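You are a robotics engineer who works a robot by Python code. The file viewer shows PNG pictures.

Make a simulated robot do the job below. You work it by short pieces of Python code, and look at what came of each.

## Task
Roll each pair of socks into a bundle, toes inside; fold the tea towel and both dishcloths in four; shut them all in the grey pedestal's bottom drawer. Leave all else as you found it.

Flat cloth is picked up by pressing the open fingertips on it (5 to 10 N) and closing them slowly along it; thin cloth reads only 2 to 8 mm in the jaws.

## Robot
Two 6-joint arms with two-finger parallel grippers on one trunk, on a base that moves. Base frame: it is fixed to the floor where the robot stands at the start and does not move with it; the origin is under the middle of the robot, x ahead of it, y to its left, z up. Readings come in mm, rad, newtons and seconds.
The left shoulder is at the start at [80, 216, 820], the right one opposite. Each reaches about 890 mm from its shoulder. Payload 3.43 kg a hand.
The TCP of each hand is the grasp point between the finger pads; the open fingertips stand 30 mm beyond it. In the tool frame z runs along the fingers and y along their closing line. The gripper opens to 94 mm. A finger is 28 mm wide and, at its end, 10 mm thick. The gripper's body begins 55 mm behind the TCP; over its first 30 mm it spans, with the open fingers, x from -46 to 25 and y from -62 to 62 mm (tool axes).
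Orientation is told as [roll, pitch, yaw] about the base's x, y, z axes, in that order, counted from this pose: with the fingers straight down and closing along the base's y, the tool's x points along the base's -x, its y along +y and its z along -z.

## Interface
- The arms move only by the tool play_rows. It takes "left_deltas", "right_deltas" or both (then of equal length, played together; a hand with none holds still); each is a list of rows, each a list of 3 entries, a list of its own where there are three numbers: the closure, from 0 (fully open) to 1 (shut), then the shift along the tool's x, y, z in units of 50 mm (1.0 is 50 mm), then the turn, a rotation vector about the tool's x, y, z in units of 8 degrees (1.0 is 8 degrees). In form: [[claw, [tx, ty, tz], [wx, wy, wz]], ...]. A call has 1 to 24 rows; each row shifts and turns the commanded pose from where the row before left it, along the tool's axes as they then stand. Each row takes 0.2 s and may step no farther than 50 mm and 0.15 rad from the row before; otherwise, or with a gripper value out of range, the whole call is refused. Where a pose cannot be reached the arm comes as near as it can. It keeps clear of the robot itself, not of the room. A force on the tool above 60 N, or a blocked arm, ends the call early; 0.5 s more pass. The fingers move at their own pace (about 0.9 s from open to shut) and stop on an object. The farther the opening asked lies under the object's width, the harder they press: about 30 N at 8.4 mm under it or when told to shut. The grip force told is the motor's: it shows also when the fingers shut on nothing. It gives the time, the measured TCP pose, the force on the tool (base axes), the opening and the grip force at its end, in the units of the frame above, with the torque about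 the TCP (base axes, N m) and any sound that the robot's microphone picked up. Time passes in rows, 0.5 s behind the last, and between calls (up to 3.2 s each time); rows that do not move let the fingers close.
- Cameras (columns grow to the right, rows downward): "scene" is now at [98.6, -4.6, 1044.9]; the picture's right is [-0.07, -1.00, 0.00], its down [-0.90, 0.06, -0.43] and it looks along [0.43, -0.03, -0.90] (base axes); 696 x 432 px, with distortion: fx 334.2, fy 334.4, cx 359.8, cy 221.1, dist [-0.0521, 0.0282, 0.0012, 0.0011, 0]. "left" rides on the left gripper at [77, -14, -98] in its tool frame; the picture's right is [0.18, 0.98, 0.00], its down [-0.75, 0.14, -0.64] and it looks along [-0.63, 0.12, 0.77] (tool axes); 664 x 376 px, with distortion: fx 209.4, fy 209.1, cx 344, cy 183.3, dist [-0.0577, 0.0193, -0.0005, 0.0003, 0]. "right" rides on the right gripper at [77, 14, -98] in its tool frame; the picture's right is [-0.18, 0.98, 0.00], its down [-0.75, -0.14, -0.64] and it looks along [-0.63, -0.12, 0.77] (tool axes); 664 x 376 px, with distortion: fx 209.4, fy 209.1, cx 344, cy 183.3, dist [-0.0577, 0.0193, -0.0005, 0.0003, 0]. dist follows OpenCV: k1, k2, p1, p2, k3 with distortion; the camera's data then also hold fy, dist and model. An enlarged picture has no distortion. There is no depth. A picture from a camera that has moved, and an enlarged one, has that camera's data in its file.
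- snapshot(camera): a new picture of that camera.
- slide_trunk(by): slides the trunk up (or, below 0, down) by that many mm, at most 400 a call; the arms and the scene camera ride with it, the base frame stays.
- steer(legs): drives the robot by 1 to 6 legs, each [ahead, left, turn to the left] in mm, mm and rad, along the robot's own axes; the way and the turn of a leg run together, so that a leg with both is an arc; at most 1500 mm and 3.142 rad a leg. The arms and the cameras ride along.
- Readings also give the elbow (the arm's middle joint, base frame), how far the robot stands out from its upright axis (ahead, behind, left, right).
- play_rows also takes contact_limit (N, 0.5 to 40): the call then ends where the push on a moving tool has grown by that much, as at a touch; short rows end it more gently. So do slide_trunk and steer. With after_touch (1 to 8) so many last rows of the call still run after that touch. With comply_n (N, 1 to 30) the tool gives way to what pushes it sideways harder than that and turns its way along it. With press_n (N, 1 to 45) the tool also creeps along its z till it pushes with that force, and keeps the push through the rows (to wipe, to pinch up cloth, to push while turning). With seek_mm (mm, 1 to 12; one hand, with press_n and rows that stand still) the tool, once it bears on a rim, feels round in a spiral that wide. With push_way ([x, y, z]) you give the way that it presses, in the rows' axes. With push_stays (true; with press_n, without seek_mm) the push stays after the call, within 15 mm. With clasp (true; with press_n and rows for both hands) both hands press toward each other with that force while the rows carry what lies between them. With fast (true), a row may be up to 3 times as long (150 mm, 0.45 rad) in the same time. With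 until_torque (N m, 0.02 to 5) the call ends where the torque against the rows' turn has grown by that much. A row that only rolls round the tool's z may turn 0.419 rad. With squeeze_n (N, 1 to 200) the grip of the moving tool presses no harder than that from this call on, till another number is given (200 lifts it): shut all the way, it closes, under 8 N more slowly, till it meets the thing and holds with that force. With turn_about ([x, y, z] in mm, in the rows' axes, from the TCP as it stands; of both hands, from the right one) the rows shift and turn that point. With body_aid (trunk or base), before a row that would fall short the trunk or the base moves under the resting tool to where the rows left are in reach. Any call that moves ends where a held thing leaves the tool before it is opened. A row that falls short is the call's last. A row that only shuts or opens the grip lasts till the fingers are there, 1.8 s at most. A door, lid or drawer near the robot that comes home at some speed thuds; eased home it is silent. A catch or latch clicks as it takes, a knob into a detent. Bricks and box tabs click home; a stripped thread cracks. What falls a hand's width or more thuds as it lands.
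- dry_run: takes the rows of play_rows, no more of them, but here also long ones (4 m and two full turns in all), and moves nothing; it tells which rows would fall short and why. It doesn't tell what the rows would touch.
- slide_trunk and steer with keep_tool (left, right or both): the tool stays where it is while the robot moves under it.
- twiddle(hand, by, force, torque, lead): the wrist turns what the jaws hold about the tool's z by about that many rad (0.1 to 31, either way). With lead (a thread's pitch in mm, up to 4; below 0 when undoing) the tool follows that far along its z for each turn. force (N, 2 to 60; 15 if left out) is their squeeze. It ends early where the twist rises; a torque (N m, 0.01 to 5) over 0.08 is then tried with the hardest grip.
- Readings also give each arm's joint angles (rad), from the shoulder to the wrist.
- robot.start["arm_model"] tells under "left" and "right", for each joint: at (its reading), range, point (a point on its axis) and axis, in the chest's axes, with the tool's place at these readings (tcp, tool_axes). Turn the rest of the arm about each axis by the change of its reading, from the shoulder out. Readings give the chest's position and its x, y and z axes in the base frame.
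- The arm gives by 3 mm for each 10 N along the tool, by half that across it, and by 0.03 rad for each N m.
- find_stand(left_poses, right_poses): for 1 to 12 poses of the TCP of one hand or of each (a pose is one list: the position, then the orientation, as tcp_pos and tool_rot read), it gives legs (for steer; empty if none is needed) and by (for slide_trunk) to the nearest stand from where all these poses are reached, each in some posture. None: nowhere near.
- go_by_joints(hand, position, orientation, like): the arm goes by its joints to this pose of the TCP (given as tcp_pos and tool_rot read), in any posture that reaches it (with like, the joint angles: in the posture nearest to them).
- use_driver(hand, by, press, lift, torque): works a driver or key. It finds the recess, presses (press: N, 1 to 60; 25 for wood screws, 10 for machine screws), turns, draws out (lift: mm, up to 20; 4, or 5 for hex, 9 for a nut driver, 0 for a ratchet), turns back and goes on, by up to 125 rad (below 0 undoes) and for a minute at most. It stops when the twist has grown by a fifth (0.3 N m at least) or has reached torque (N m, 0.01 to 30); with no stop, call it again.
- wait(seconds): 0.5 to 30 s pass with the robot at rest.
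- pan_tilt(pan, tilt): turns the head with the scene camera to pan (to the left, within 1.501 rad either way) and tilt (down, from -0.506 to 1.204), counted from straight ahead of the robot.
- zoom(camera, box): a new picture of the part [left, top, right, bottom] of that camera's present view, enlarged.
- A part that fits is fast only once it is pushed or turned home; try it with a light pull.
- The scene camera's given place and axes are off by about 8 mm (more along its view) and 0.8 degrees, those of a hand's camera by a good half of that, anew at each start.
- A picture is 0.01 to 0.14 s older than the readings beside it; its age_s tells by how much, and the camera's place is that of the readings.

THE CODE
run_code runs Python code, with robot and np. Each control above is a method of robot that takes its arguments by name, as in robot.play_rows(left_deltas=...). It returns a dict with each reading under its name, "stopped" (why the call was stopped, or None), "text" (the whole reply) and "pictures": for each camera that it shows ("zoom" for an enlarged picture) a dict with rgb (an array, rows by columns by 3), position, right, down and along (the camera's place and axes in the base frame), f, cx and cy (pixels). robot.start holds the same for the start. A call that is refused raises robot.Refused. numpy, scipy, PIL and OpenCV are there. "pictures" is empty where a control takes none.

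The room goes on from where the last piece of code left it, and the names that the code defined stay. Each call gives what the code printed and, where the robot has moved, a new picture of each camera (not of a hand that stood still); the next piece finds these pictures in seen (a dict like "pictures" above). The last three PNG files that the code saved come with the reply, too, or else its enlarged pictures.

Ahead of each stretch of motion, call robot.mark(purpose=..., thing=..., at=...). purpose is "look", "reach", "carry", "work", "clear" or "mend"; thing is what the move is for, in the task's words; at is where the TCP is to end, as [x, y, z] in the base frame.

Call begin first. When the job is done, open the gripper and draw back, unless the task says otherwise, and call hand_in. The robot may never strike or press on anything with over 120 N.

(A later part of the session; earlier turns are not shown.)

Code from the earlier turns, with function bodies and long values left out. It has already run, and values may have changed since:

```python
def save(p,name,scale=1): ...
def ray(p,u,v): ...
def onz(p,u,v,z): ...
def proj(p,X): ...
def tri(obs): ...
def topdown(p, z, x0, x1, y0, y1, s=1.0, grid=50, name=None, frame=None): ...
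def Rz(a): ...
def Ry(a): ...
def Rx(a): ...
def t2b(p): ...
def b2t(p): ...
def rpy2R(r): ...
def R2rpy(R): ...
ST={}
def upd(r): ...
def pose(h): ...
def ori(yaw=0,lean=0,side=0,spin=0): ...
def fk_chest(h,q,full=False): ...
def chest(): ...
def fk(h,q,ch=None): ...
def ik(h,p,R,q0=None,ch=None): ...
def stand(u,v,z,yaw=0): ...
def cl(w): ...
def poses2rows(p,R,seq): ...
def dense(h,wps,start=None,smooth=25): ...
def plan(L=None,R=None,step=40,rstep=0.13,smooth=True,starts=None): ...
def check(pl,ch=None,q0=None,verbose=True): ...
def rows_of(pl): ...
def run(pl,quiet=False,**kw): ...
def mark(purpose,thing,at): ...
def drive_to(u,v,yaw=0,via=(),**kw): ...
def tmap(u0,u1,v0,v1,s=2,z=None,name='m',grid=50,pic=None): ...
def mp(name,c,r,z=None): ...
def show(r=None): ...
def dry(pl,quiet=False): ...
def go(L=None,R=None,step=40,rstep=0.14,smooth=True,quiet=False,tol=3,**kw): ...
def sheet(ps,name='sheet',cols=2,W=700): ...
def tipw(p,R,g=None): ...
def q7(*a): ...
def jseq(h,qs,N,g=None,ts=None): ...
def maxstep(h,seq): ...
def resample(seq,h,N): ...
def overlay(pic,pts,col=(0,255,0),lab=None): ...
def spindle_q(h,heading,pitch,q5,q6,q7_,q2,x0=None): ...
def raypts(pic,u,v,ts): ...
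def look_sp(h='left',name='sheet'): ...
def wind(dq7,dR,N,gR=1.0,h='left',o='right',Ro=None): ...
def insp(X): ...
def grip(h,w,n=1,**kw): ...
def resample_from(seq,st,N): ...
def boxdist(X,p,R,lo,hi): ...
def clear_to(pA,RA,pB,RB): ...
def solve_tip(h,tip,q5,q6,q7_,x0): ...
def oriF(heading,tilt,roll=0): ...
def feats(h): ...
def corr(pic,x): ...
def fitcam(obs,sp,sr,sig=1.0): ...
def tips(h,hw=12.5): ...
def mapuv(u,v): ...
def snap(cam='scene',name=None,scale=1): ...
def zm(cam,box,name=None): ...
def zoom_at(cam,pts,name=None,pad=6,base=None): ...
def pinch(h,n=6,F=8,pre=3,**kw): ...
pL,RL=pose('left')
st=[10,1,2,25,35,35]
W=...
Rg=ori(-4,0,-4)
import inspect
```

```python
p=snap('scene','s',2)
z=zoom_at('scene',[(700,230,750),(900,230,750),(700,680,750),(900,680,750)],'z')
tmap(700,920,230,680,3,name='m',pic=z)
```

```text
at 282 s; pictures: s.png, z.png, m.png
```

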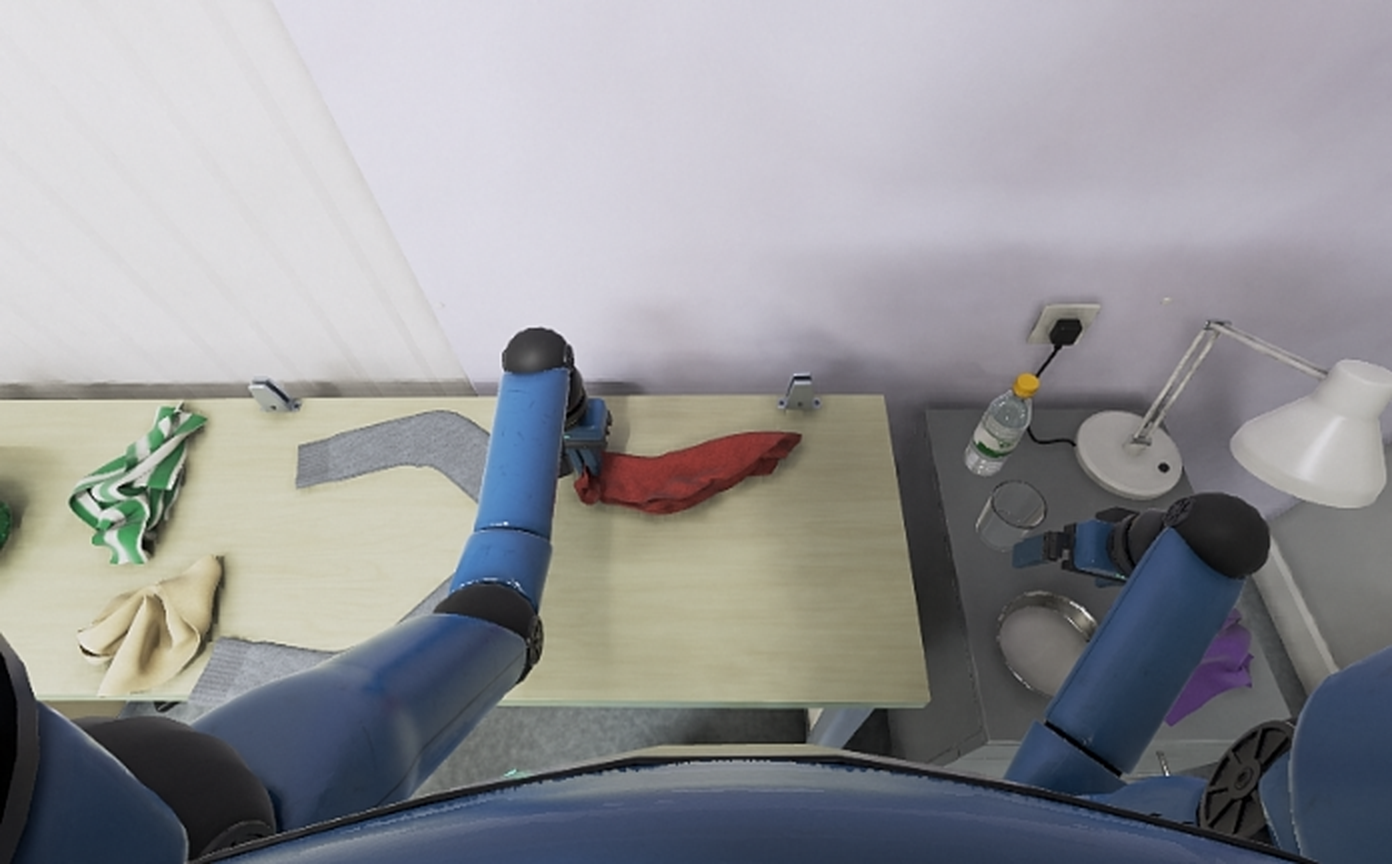

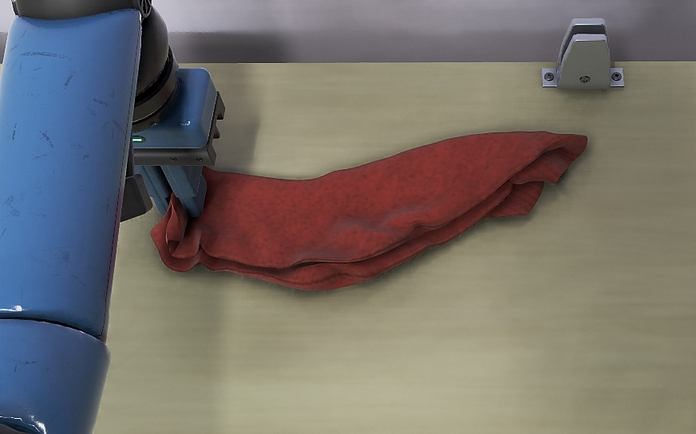

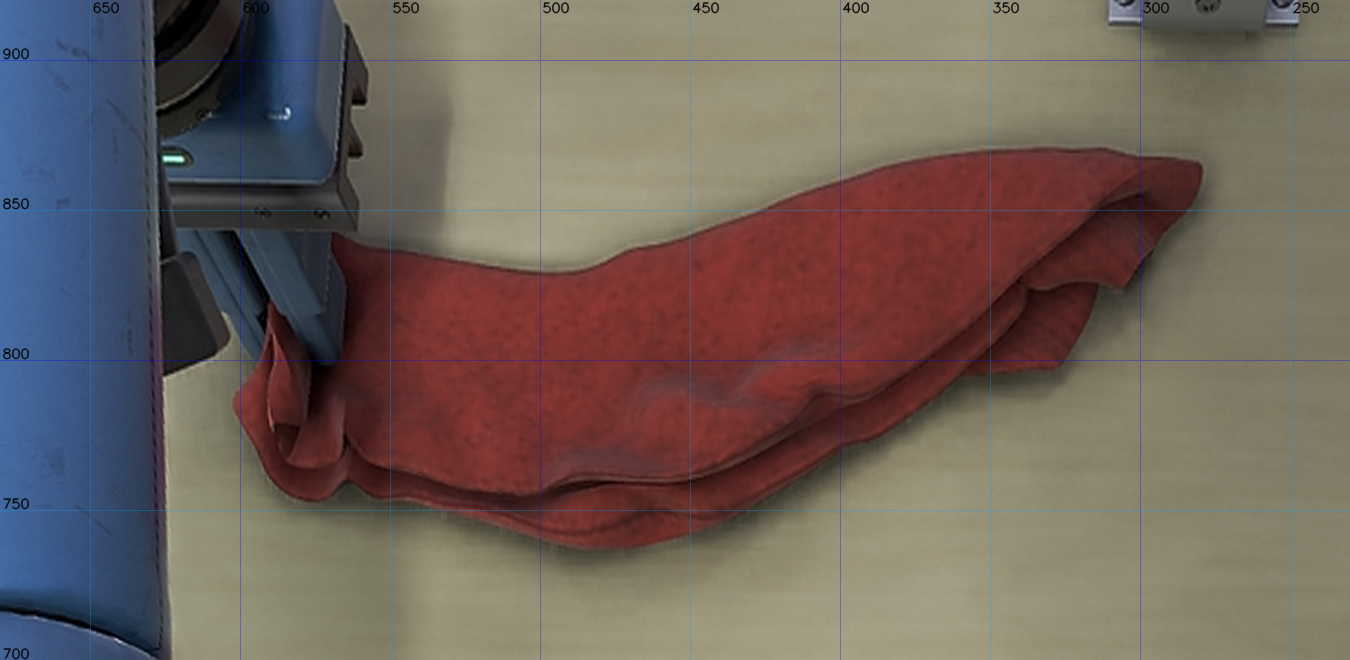

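```python
mark('work','red socks',(803,490,790))
W=[tipw((809,574,780),ori(-5,0,6)),
   tipw((807,552,798),ori(-6,0,25)),
   tipw((804,528,792),ori(-6,0,43)),
   tipw((802,514,775),ori(-6,0,52))]
r=go(L=W,step=18,rstep=0.14)
z=zoom_at('scene',[(700,230,750),(900,230,750),(700,680,750),(900,680,750)],'z')
l=snap('left','l',2)
```

```text
left p [799.9 491.9 789.6] z [ 0.08  0.79 -0.61] y [0.06 0.61 0.79] F [ 1.9  2.1 -0.7] w 8.4 g 21.1 q [-0.52  0.67  0.58 -0.81 -1.68  0.5 ]
right p [621.5 -10.3 840.4] z [ 0.28  0.12 -0.95] y [0.17 0.97 0.17] F [ 2.   0.9 -1.7] w 93.8 g 0.0 q [ 0.68 -0.06  2.03  0.28 -1.81 -0.39]
t 284.3 chest [ 230.  383. 1310.] hd 0.006
at 285 s; pictures: scene, left, z.png, l.png
```

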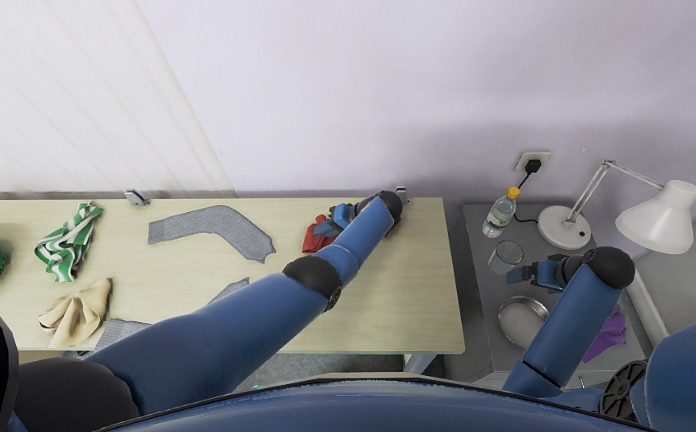

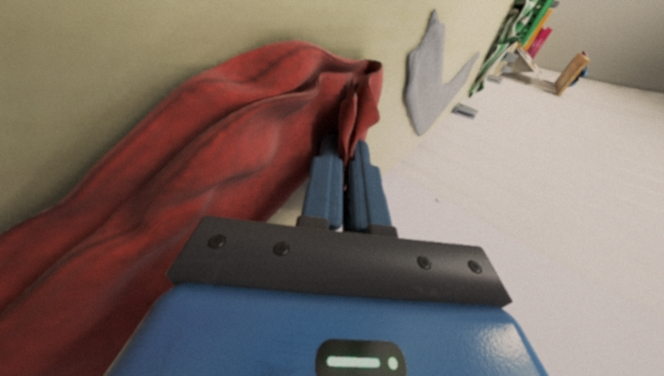

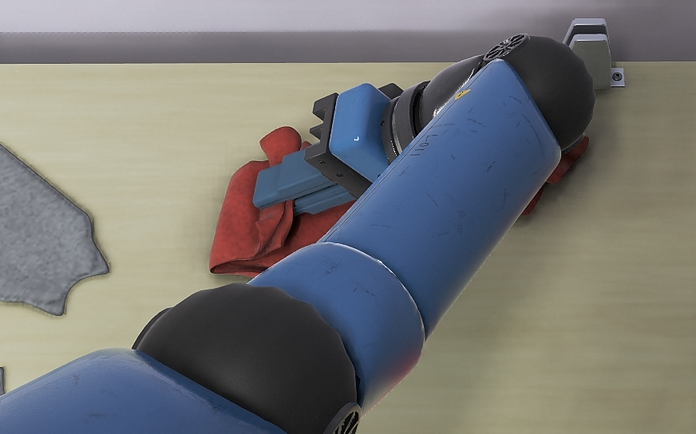

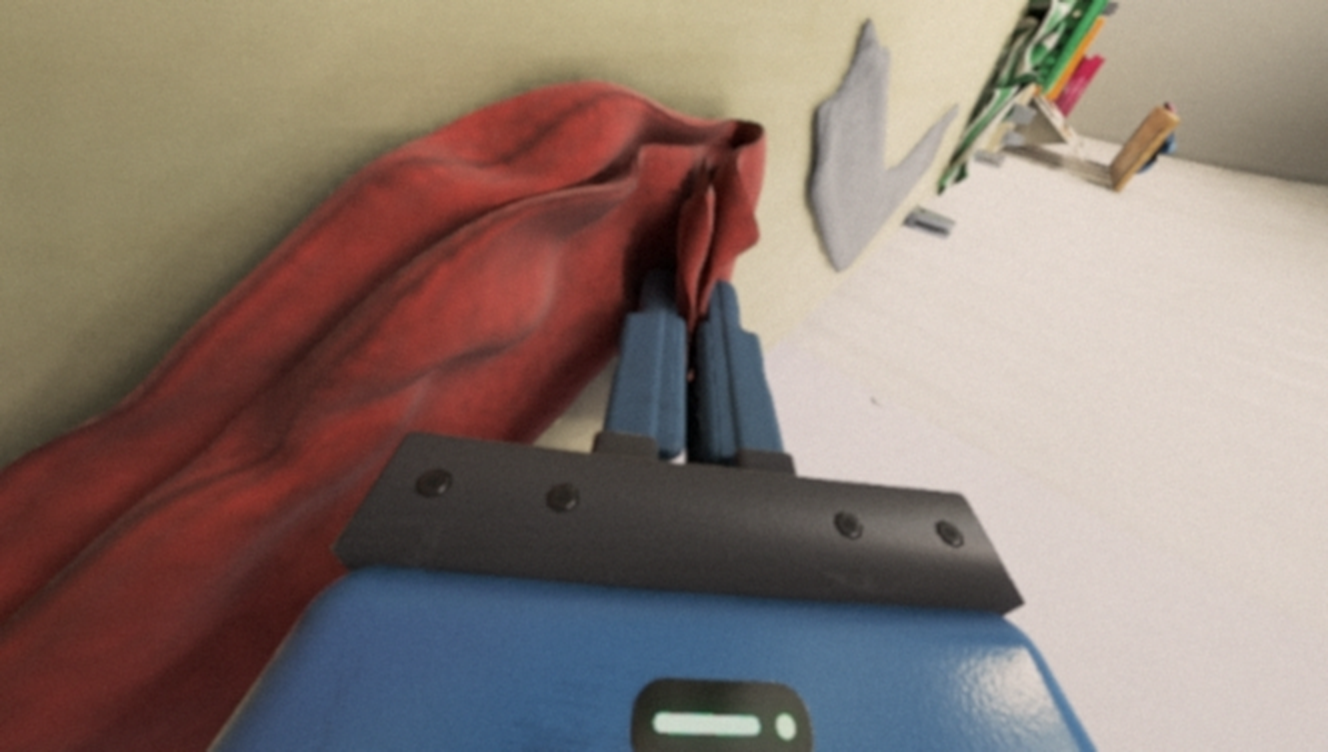

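```python
z=zoom_at('scene',[(730,460,750),(880,460,750),(730,580,750),(880,580,750)],'z')
tmap(730,890,440,600,5,z=765,name='m',pic=z,grid=20)
l=zm('left',[260,30,420,160],'l')
```

```text
at 285 s; pictures: z.png, m.png, l.png
```

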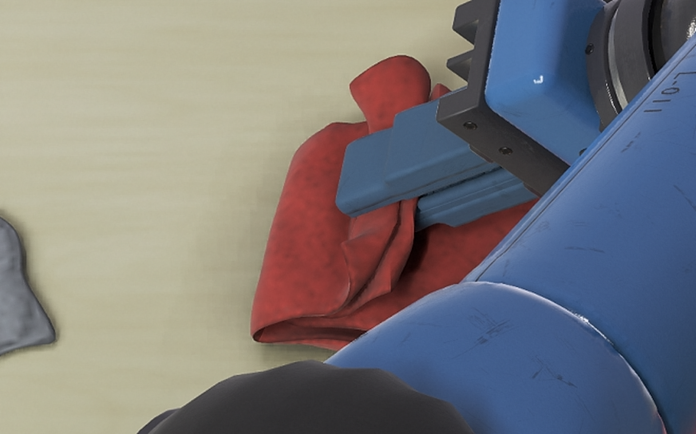

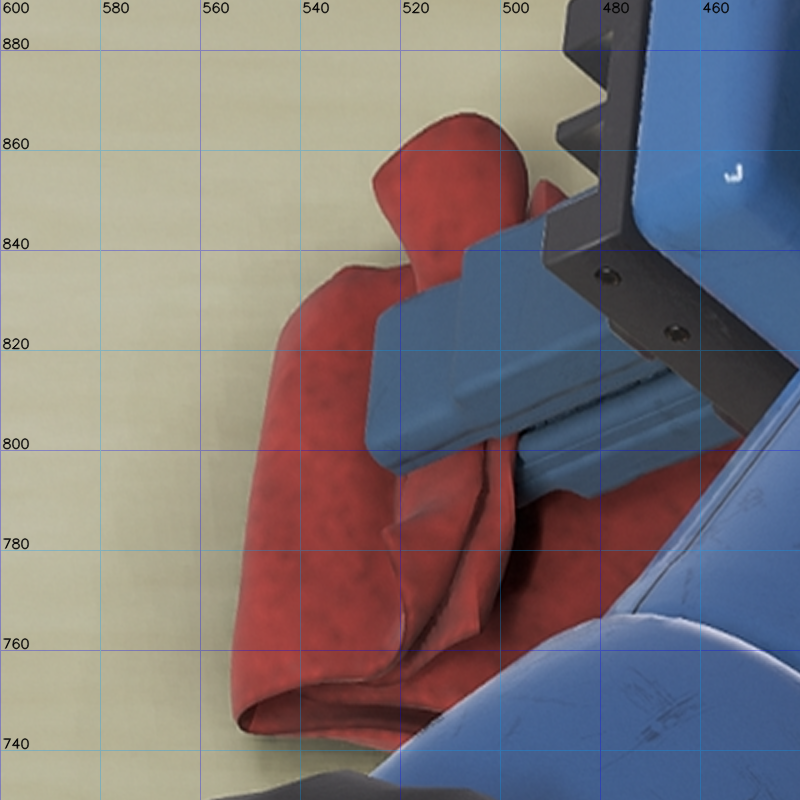

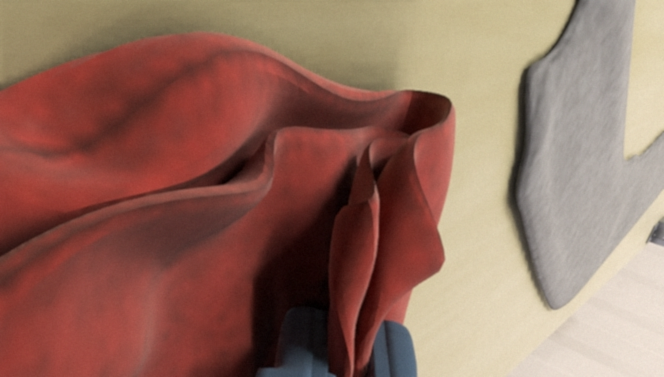

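```python
mark('work','red socks',(786,487,793))
R=ori(-6,0,52)
r=go(L=[tipw((788,509,775),R)],step=8,quiet=True)
mark('reach','red socks',(790,553,835))
r=go(L=[tipw((788,509,777),R,cl(17)),tipw((788,508,779),R,cl(26)),tipw((787,505,781),R,cl(26))],step=10,quiet=True,smooth=False)
r=go(L=[tipw((785,482,803),R,cl(26)),tipw((788,505,825),ori(-8,0,25),cl(34)),tipw((790,545,808),ori(-10,0,-8),cl(40))],step=22)
z=zoom_at('scene',[(730,440,750),(880,440,750),(730,600,750),(880,600,750)],'z')
tmap(730,890,440,600,5,z=762,name='m',pic=z,grid=20)
l=zm('left',[220,20,460,200],'l')
```

```text
left p [790.6 549.1 838.3] z [-0.03 -0.13 -0.99] y [ 0.17  0.98 -0.13] F [0.8 0.1 1.5] w 40.4 g 0.1 q [-0.05  0.39  1.47  0.14 -1.87 -0.09]
right p [621.4 -10.7 840.2] z [ 0.28  0.12 -0.95] y [0.17 0.97 0.17] F [ 1.3  1.  -0.6] w 93.8 g 0.1 q [ 0.68 -0.06  2.03  0.28 -1.8  -0.39]
t 288.8 chest [ 231.  383. 1310.] hd 0.006
at 289 s; pictures: scene, left, z.png, m.png, l.png
```

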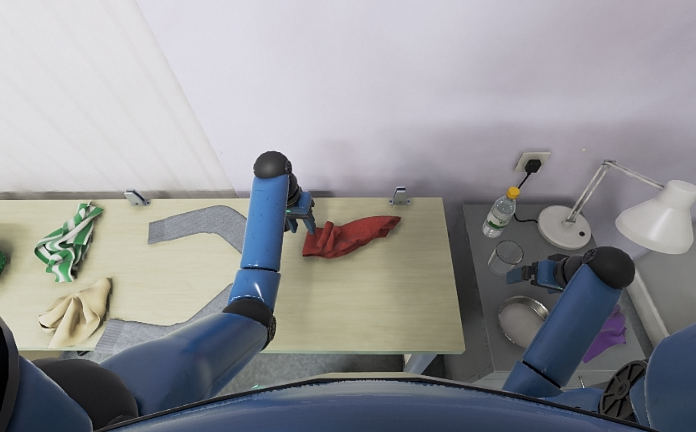

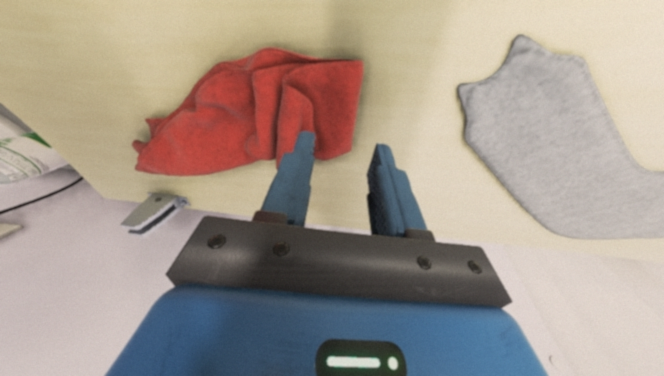

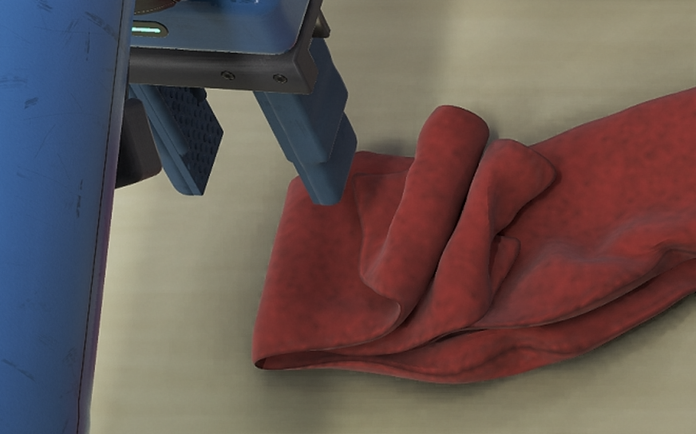

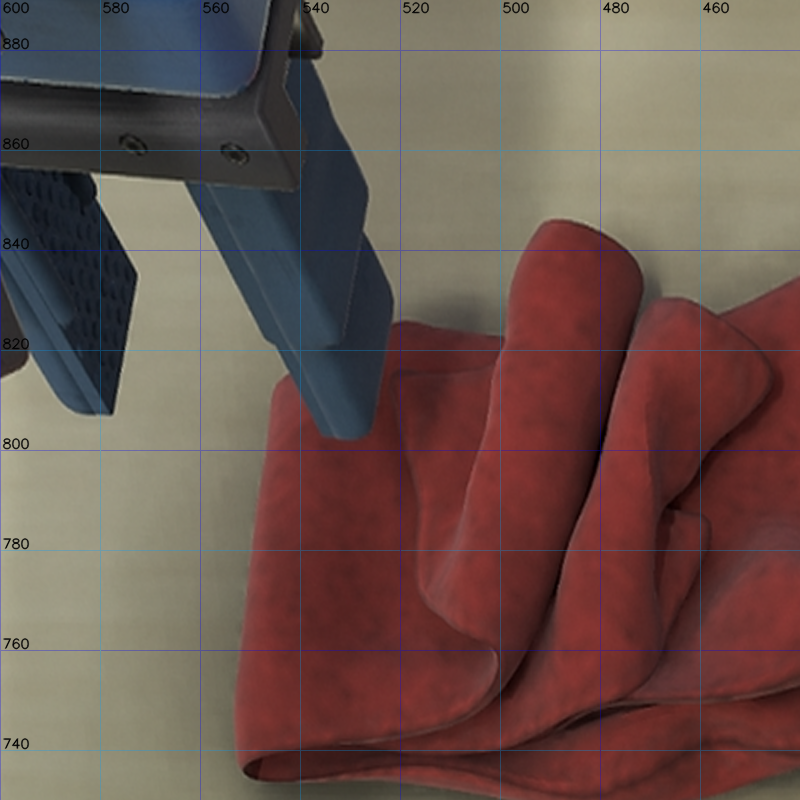

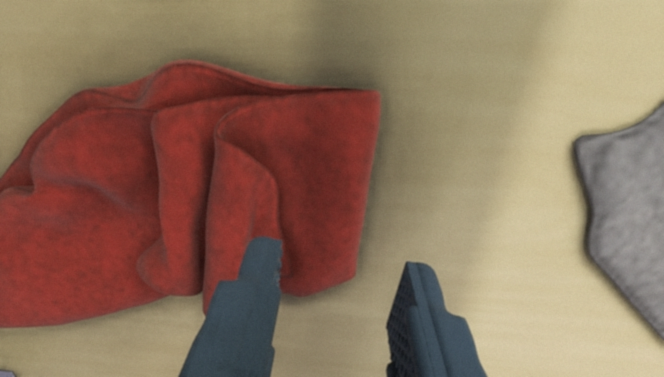

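```python
mark('reach','red socks',(778,546,787))
R=ori(-5,0,-10)
r=go(L=[tipw((781,542,780),R,cl(40)),tipw((778,541,759),R,cl(40))],step=[25,12] if False else 16,quiet=True)
print(pose('left')[0],b2t(ST['left_ft_force']))
mark('work','red socks',(778,546,785))
ok=pinch('left',n=5,F=7,pre=3)
z=zoom_at('scene',[(730,440,750),(880,440,750),(730,600,750),(880,600,750)],'z')
l=zm('left',[220,20,460,200],'l')
```

```text
[778.196 546.408 788.2  ] [-0.063  0.215  1.2  ]
pinch left [778.8 544.6 786.9] w 6.6 g 21.4 F [-1.2 -1.7  8.2]
at 293 s; pictures: scene, left, z.png, l.png
```

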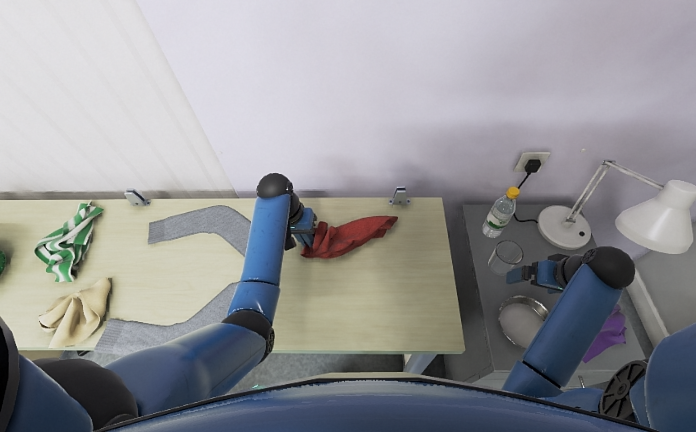

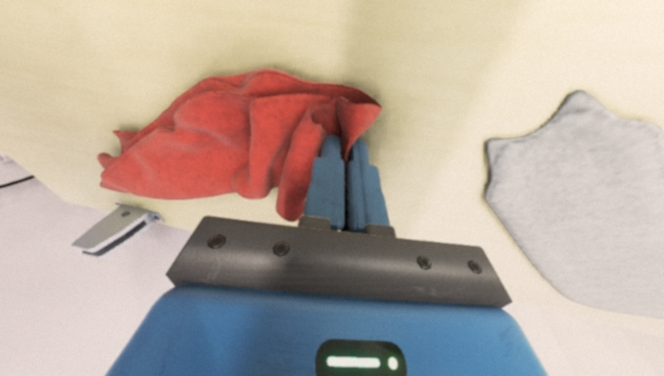

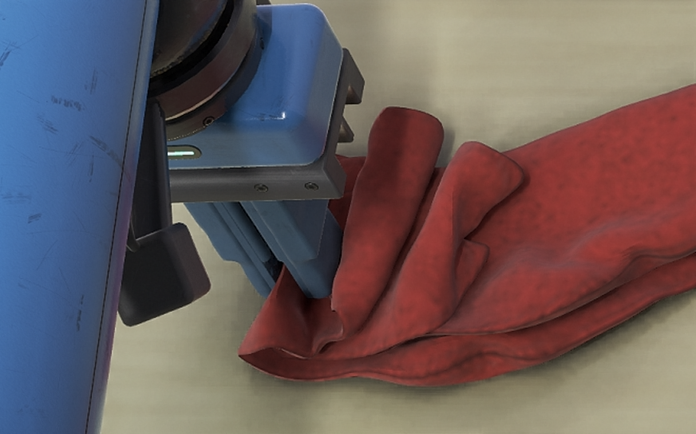

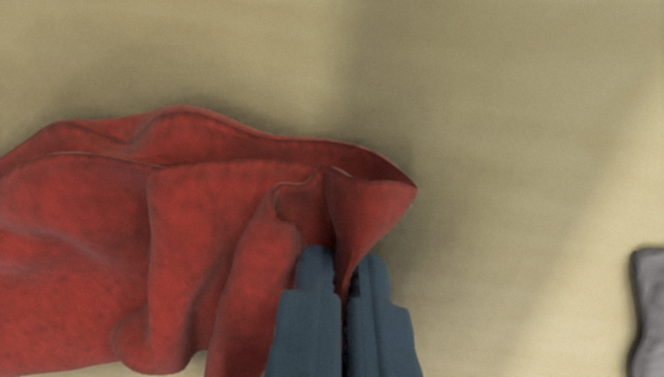

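```python
mark('work','red socks',(793,453,798))
W=[tipw((780,534,783),ori(-4,0,2)),
   tipw((784,514,803),ori(-1,0,22)),
   tipw((788,490,799),ori(3,0,42)),
   tipw((790,476,783),ori(5,0,54))]
r=go(L=W,step=18,rstep=0.14)
z=zoom_at('scene',[(720,420,750),(880,420,750),(720,580,750),(880,580,750)],'z')
l=zm('left',[240,10,440,170],'l')
```

```text
left 9 rows; max err 14.4 at 8 min [-0.56  0.34  0.22 -0.71 -1.87  0.04] max [-0.11  0.88  1.44  0.06 -1.69  0.76] end [-0.56  0.88  0.22 -0.71 -1.69  0.76]
Traceback (most recent call last):
  File "code98", line 6, in <module>
    r=go(L=W,step=18,rstep=0.14)
  File "code17", line 14, in go
    check(pl); raise RuntimeError(t)
               ^^^^^^^^^^^^^^^^^^^^^
RuntimeError: left hand would fall short: row 9 (row 9: the arm is stretched; short by 11.0 mm and 0.087 rad; the last pose is in reach with the trunk moved by -50.0 mm; with body_aid the robot looks for a place from which the rows are in reach)
at 293 s; pictures: scene
```

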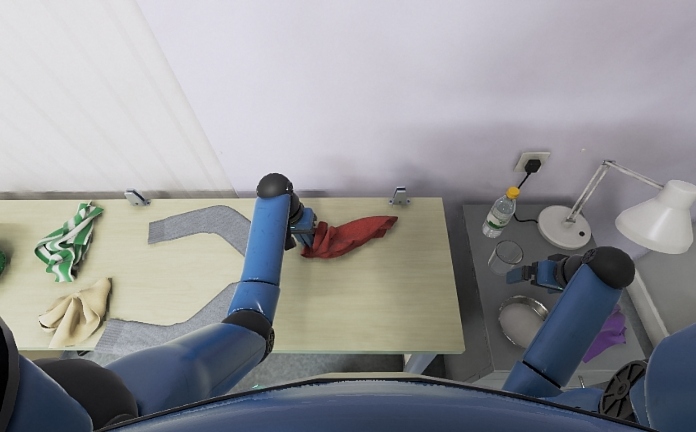

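```python
mark('work','red socks',(784,535,800))
W=[tipw((779,552,778),ori(-4,0,-12)),
   tipw((777,580,795),ori(-2,0,-8)),
   tipw((777,592,801),ori(0,0,8)),
   tipw((779,580,803),ori(1,0,28)),
   tipw((781,566,795),ori(2,0,44)),
   tipw((782,558,783),ori(3,0,54))]
r=go(L=W,step=20,rstep=0.14)
z=zoom_at('scene',[(720,480,750),(880,480,750),(720,640,750),(880,640,750)],'z')
l=zm('left',[240,10,440,170],'l')
```

```text
left p [783.2 534.8 798.3] z [-0.05  0.81 -0.58] y [-0.04  0.58  0.81] F [0.8 1.9 1. ] w 6.0 g 19.8 q [-0.45  0.61  0.71 -0.82 -1.8   0.52]
right p [621.5 -10.5 840.3] z [ 0.28  0.12 -0.95] y [0.17 0.97 0.17] F [0.3 0.9 1.2] w 93.8 g 0.0 q [ 0.68 -0.06  2.03  0.28 -1.8  -0.39]
t 295.8 chest [ 230.  383. 1310.] hd 0.006
at 296 s; pictures: scene, left, z.png, l.png
```

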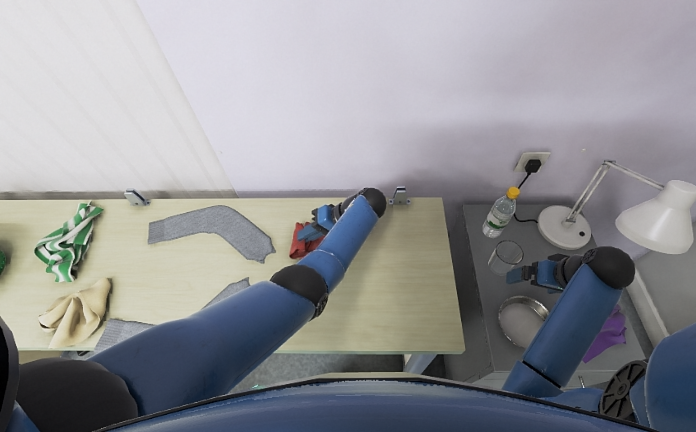

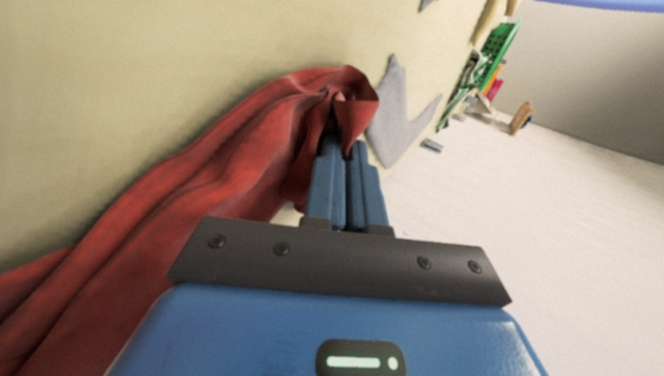

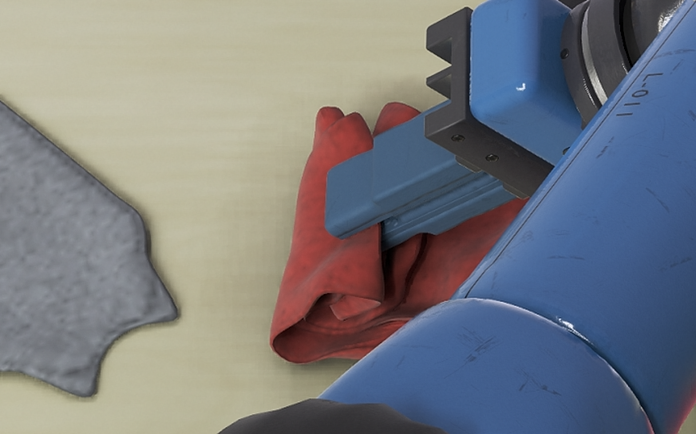

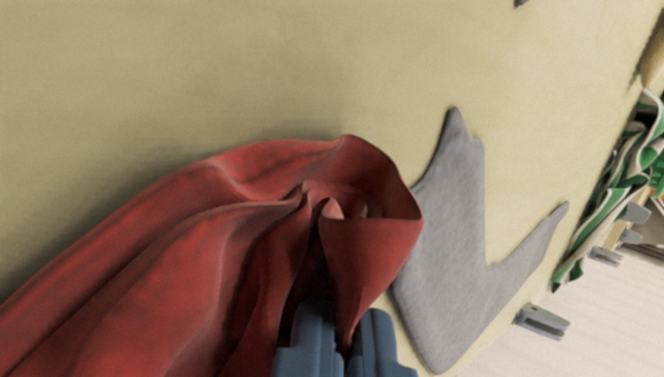

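```python
mark('work','red socks',(785,520,795))
R=ori(4,0,56)
r=go(L=[tipw((784,545,780),R)],step=8,quiet=True)
mark('reach','red socks',(780,580,845))
r=go(L=[tipw((784,545,782),R,cl(15)),tipw((784,544,785),R,cl(22)),tipw((784,541,787),R,cl(22))],step=10,quiet=True,smooth=False)
r=go(L=[tipw((785,522,805),R,cl(22)),tipw((783,540,830),ori(0,0,25),cl(34)),tipw((780,574,815),ori(-3,0,-10),cl(44))],step=22)
z=zoom_at('scene',[(720,470,750),(880,470,750),(720,630,750),(880,630,750)],'z')
tmap(710,880,460,630,5,z=765,name='m',pic=z,grid=20)
l=zm('left',[200,10,440,190],'l')
```

```text
left p [780.7 579.5 844.5] z [-0.   -0.18 -0.98] y [ 0.05  0.98 -0.18] F [-1.2  2.5 -0.5] w 43.9 g 0.2 q [ 0.03  0.35  1.54  0.19 -1.89 -0.03]
right p [621.6 -10.3 840.3] z [ 0.28  0.12 -0.95] y [0.17 0.97 0.17] F [1.3 1.6 0.1] w 93.8 g 0.0 q [ 0.68 -0.06  2.03  0.28 -1.8  -0.39]
t 300.7 chest [ 231.  383. 1310.] hd 0.006
at 301 s; pictures: scene, left, z.png, m.png, l.png
```

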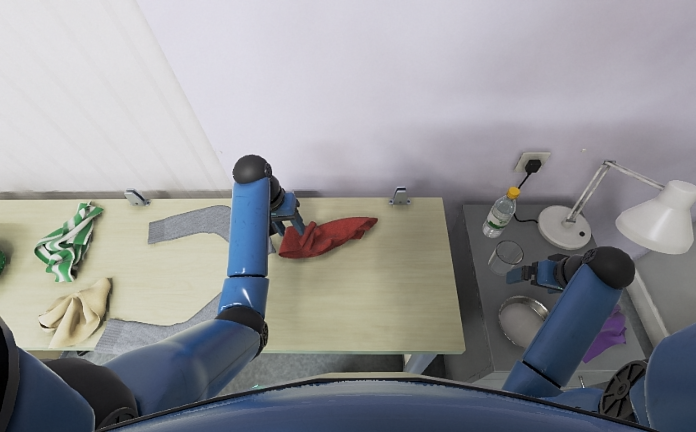

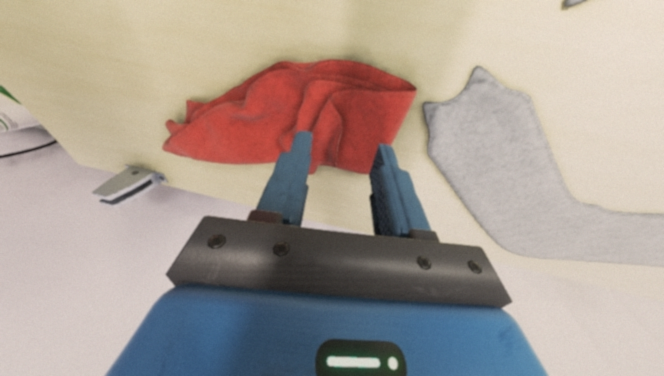

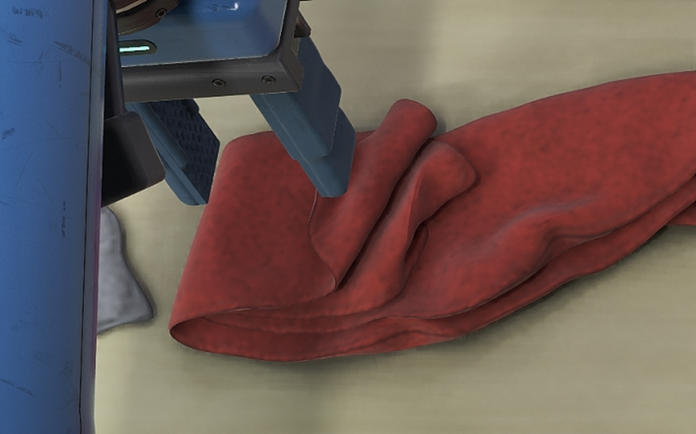

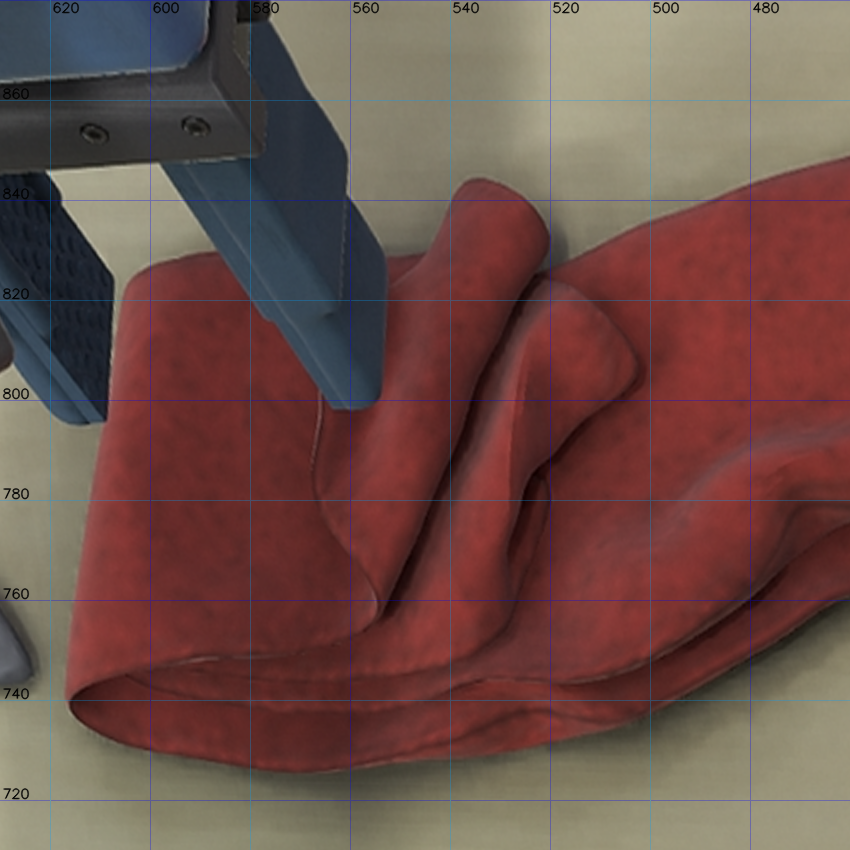

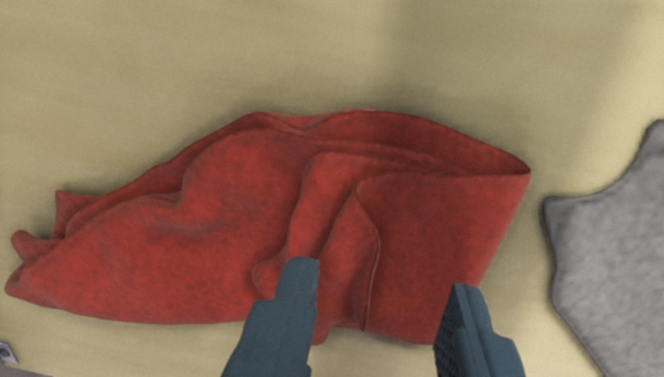

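```python
mark('mend','red socks',(782,605,787))
r=upd(robot.slide_trunk(by=-90,keep_tool='both')); print(r.get('stopped'))
R=ori(-6,0,-10)
r=go(L=[tipw((781,596,785),R,cl(40)),tipw((781,598,759),R,cl(40))],step=16,quiet=True)
print(pose('left')[0],b2t(ST['left_ft_force']))
ok=pinch('left',n=5,F=7,pre=3)
z=zoom_at('scene',[(720,480,750),(880,480,750),(720,650,750),(880,650,750)],'z')
l=zm('left',[220,20,460,200],'l')
```

```text
None
[781.514 603.74  787.9  ] [ 0.447  1.342 -0.4  ]
pinch left [781.4 601.4 786.1] w 8.5 g 9.0 F [-0.8  0.   7.1]
at 310 s; pictures: scene, left, z.png, l.png
```

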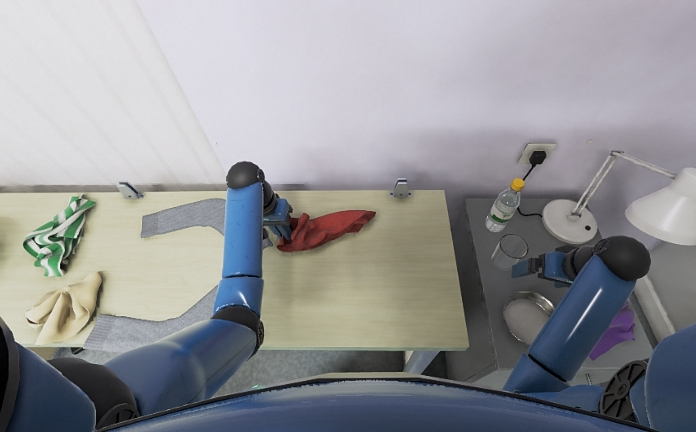

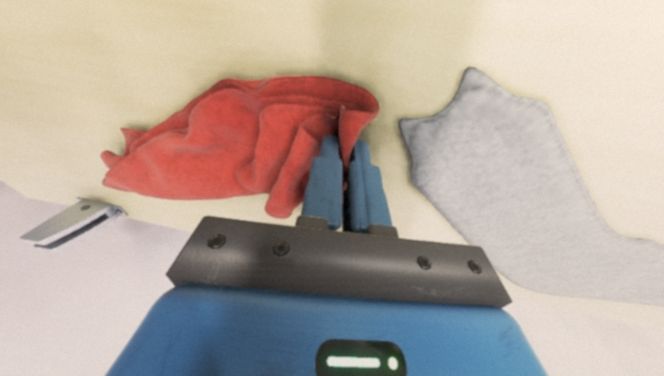

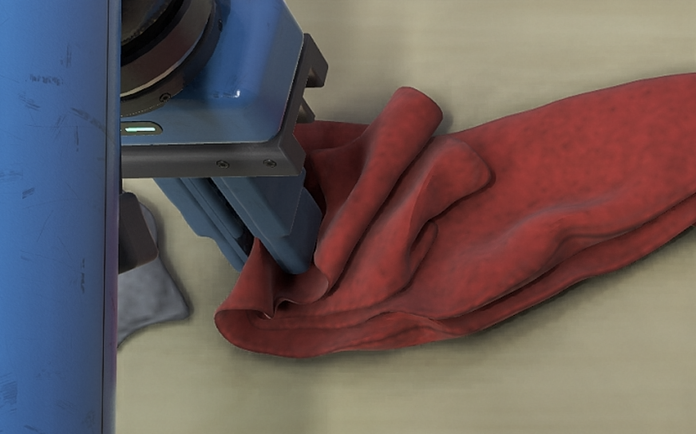

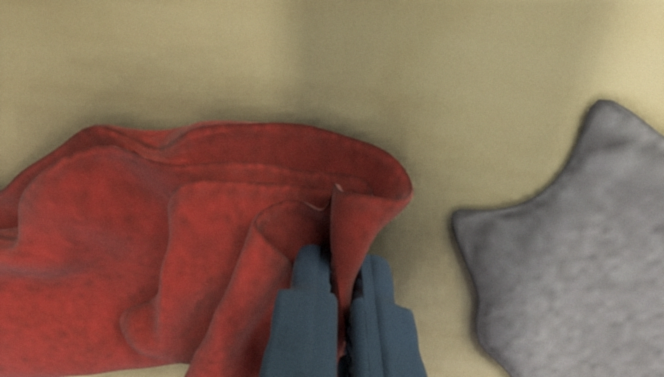

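```python
mark('work','red socks',(793,462,795))
W=[tipw((781,589,781),ori(-5,0,0)),
   tipw((783,568,803),ori(-3,0,16)),
   tipw((786,539,811),ori(0,0,33)),
   tipw((789,508,799),ori(3,0,48)),
   tipw((791,486,778),ori(4,0,56))]
r=go(L=W,step=22,rstep=0.14)
z=zoom_at('scene',[(720,440,750),(880,440,750),(720,600,750),(880,600,750)],'z')
tmap(710,880,430,600,5,z=770,name='m',pic=z,grid=20)
l=zm('left',[240,10,440,170],'l')
```

```text
left 9 rows; max err 2.6 at 8 min [-0.56  0.35  0.22 -0.76 -1.97 -0.08] max [-0.    0.91  1.56  0.04 -1.76  0.73] end [-0.56  0.91  0.22 -0.75 -1.76  0.73]
Traceback (most recent call last):
  File "code102", line 7, in <module>
    r=go(L=W,step=22,rstep=0.14)
  File "code17", line 14, in go
    check(pl); raise RuntimeError(t)
               ^^^^^^^^^^^^^^^^^^^^^
RuntimeError: left hand would fall short: row 9 (row 9: the arm is stretched; short by 4.0 mm and 0.017 rad; the last pose is in reach with the trunk moved by -50.0 mm; with body_aid the robot looks for a place from which the rows are in reach)
at 310 s; pictures: scene
```

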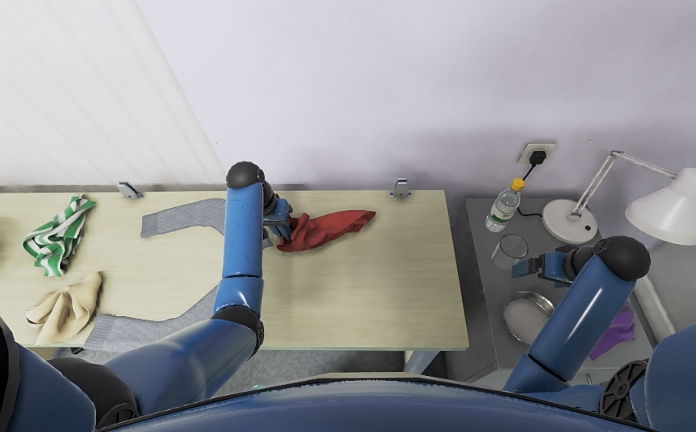

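```python
print({k:v for k,v in ST.items() if 'chest' in k})
for tip,R in [((791,486,778),ori(4,0,56)),((791,486,778),ori(0,0,56)),((791,486,778),ori(0,6,56)),((788,486,778),ori(0,4,54))]:
    pl=plan(L=[tipw((786,539,811),ori(0,0,33)),tipw(tip,R)],step=30)
    check(pl); print(dry(pl,True)[:200])
```

```text
{'chest position': [157.5, 417.4, 1273.8], 'chest axes': [[0.9832, 0.1827, 0.0006], [-0.1827, 0.9832, 0.0006], [-0.0005, -0.0007, 1.0]]}
left 9 rows; max err 2.6 at 8 min [-0.56  0.35  0.22 -0.75 -1.97 -0.07] max [-0.01  0.91  1.52  0.05 -1.76  0.73] end [-0.56  0.91  0.22 -0.75 -1.76  0.73]
left hand would fall short: row 9 (row 9: the arm is stretched; short by 4.0 mm and 0.017 rad; the last pose is in reach with the trunk moved by -50.0 mm; with body_aid the robot looks for a place fro
left 9 rows; max err 0.0 at 8 min [-0.57  0.35  0.48 -0.81 -1.96 -0.07] max [-0.01  0.78  1.52  0.05 -1.83  0.59] end [-0.57  0.78  0.48 -0.81 -1.83  0.59]
every row is in reach
left 10 rows; max err 0.0 at 9 min [-0.59  0.35  0.74 -0.88 -1.96 -0.08] max [ 0.    0.64  1.52  0.06 -1.83  0.5 ] end [-0.59  0.64  0.74 -0.88 -1.83  0.5 ]
every row is in reach
left 9 rows; max err 0.0 at 8 min [-0.58  0.35  0.77 -0.84 -1.97 -0.07] max [-0.    0.64  1.52  0.05 -1.85  0.49] end [-0.58  0.64  0.77 -0.84 -1.85  0.49]
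every row is in reach
at 310 s; pictures: scene
```

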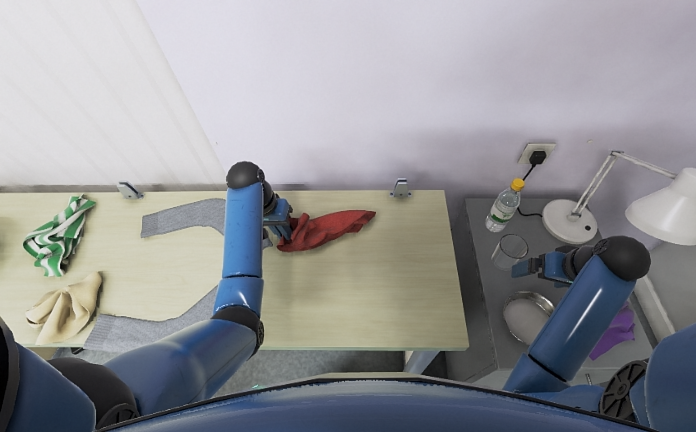

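```python
mark('work','red socks',(790,462,795))
W=[tipw((781,589,781),ori(-5,0,0)),
   tipw((783,568,803),ori(-3,1,16)),
   tipw((786,539,811),ori(-1,2,33)),
   tipw((789,508,799),ori(1,3,48)),
   tipw((791,486,778),ori(2,4,56))]
r=go(L=W,step=22,rstep=0.14)
z=zoom_at('scene',[(720,440,750),(880,440,750),(720,600,750),(880,600,750)],'z')
tmap(710,880,430,600,5,z=770,name='m',pic=z,grid=20)
l=zm('left',[240,10,440,170],'l')
```

```text
left p [789.9 461.4 790.9] z [ 0.03  0.83 -0.55] y [-0.01  0.55  0.83] F [ 0.1  1.1 -1.4] w 7.9 g 6.9 q [-0.58  0.73  0.56 -0.83 -1.83  0.59]
right p [621.5 -10.4 840. ] z [ 0.28  0.12 -0.95] y [0.17 0.97 0.17] F [ 0.7 -0.8 -1.5] w 93.8 g 0.1 q [ 0.68 -0.02  2.11  0.29 -1.92 -0.35]
t 312.5 chest [ 231.  383. 1274.] hd 0.006
at 313 s; pictures: scene, left, z.png, m.png, l.png
```

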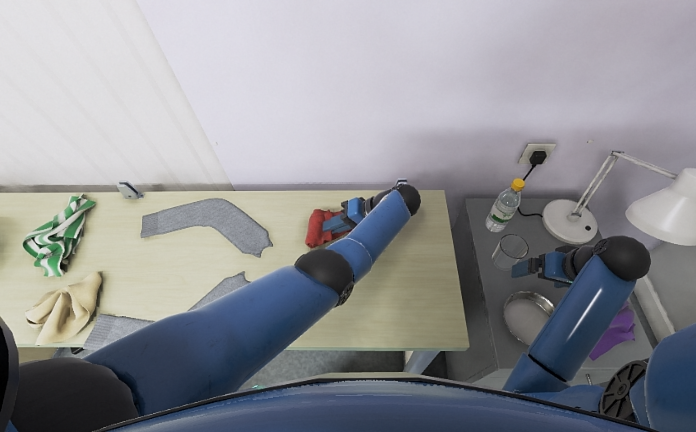

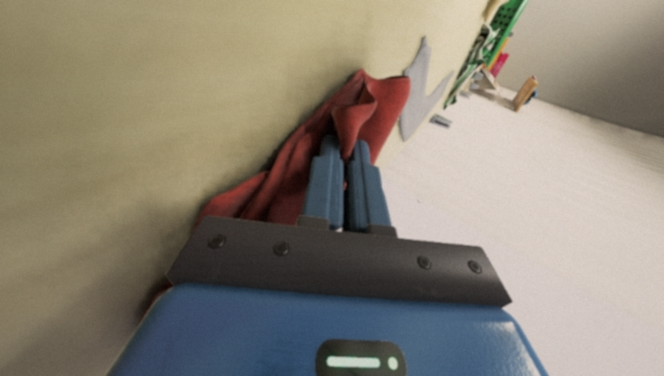

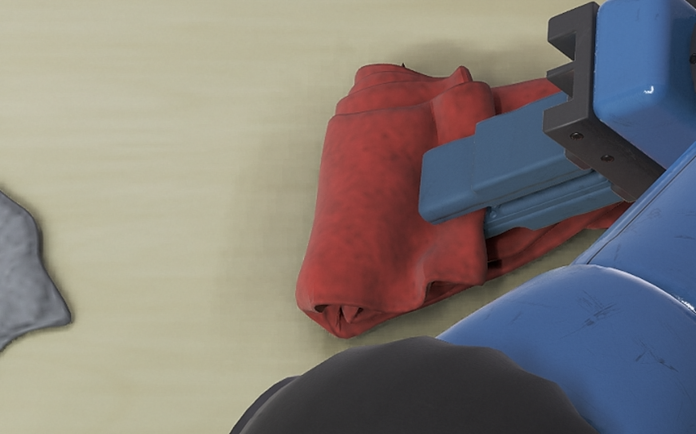

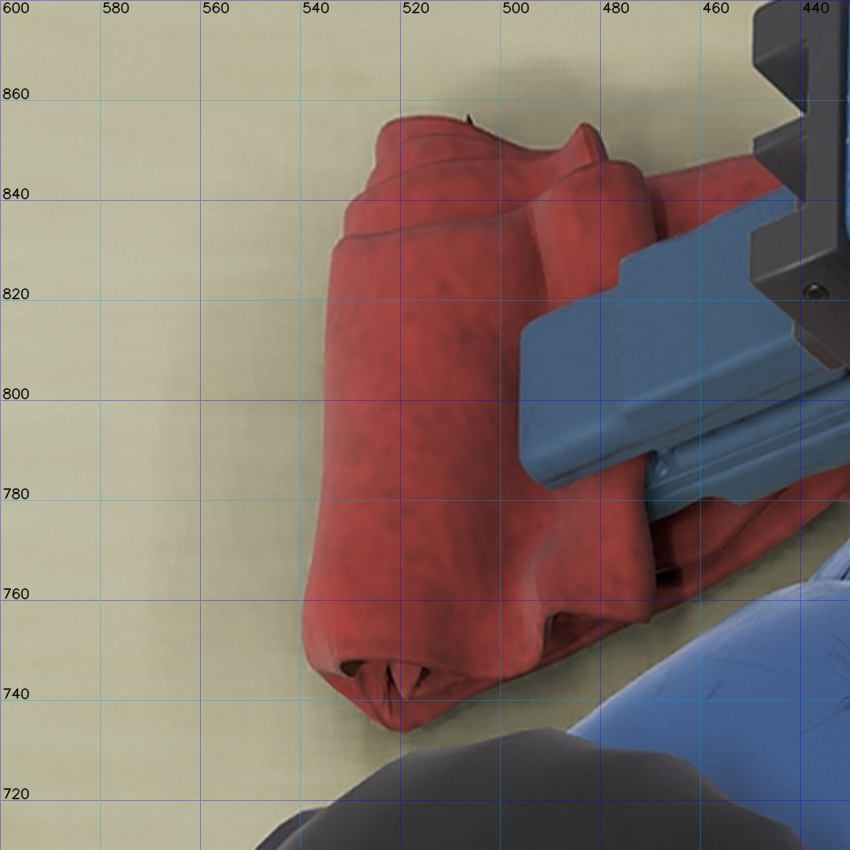

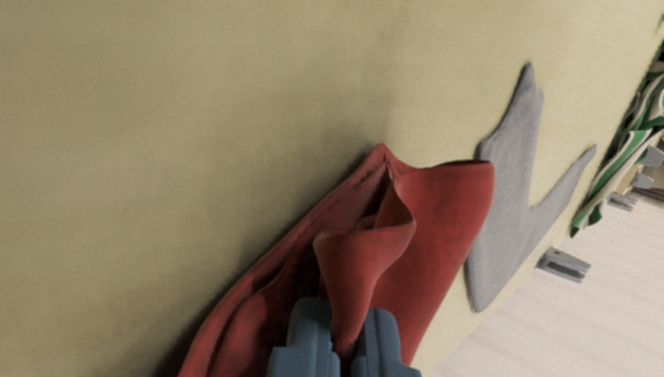

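```python
mark('reach','red socks',(790,522,855))
R=ori(2,4,56)
r=go(L=[tipw((791,486,779),R,cl(14)),tipw((791,486,780),R,cl(19)),tipw((791,484,781),R,cl(19))],step=10,quiet=True,smooth=False)
r=go(L=[tipw((789,460,790),ori(0,4,50),cl(19)),tipw((789,470,825),ori(0,2,28),cl(40)),tipw((790,515,828),ori(-2,0,-8),cl(64))],step=22)
z=zoom_at('scene',[(720,400,750),(880,400,750),(720,590,750),(880,590,750)],'z')
tmap(710,890,320,600,4,z=765,name='m',pic=zoom_at('scene',[(720,320,750),(890,320,750),(720,600,750),(890,600,750)]),grid=20)
l=zm('left',[180,10,440,190],'l')
```

```text
left p [790.1 519.4 858.1] z [-0.01 -0.14 -0.99] y [ 0.04  0.99 -0.14] F [ 1.   1.1 -0.3] w 63.9 g 0.0 q [-0.11  0.42  1.6   0.16 -2.    0.13]
right p [621.4  -9.9 840.3] z [ 0.28  0.12 -0.95] y [0.17 0.97 0.17] F [ 0.4 -1.   0.4] w 93.8 g 0.1 q [ 0.68 -0.02  2.11  0.29 -1.92 -0.35]
t 316.1 chest [ 231.  383. 1274.] hd 0.006
at 316 s; pictures: scene, left, z.png, m.png, l.png
```

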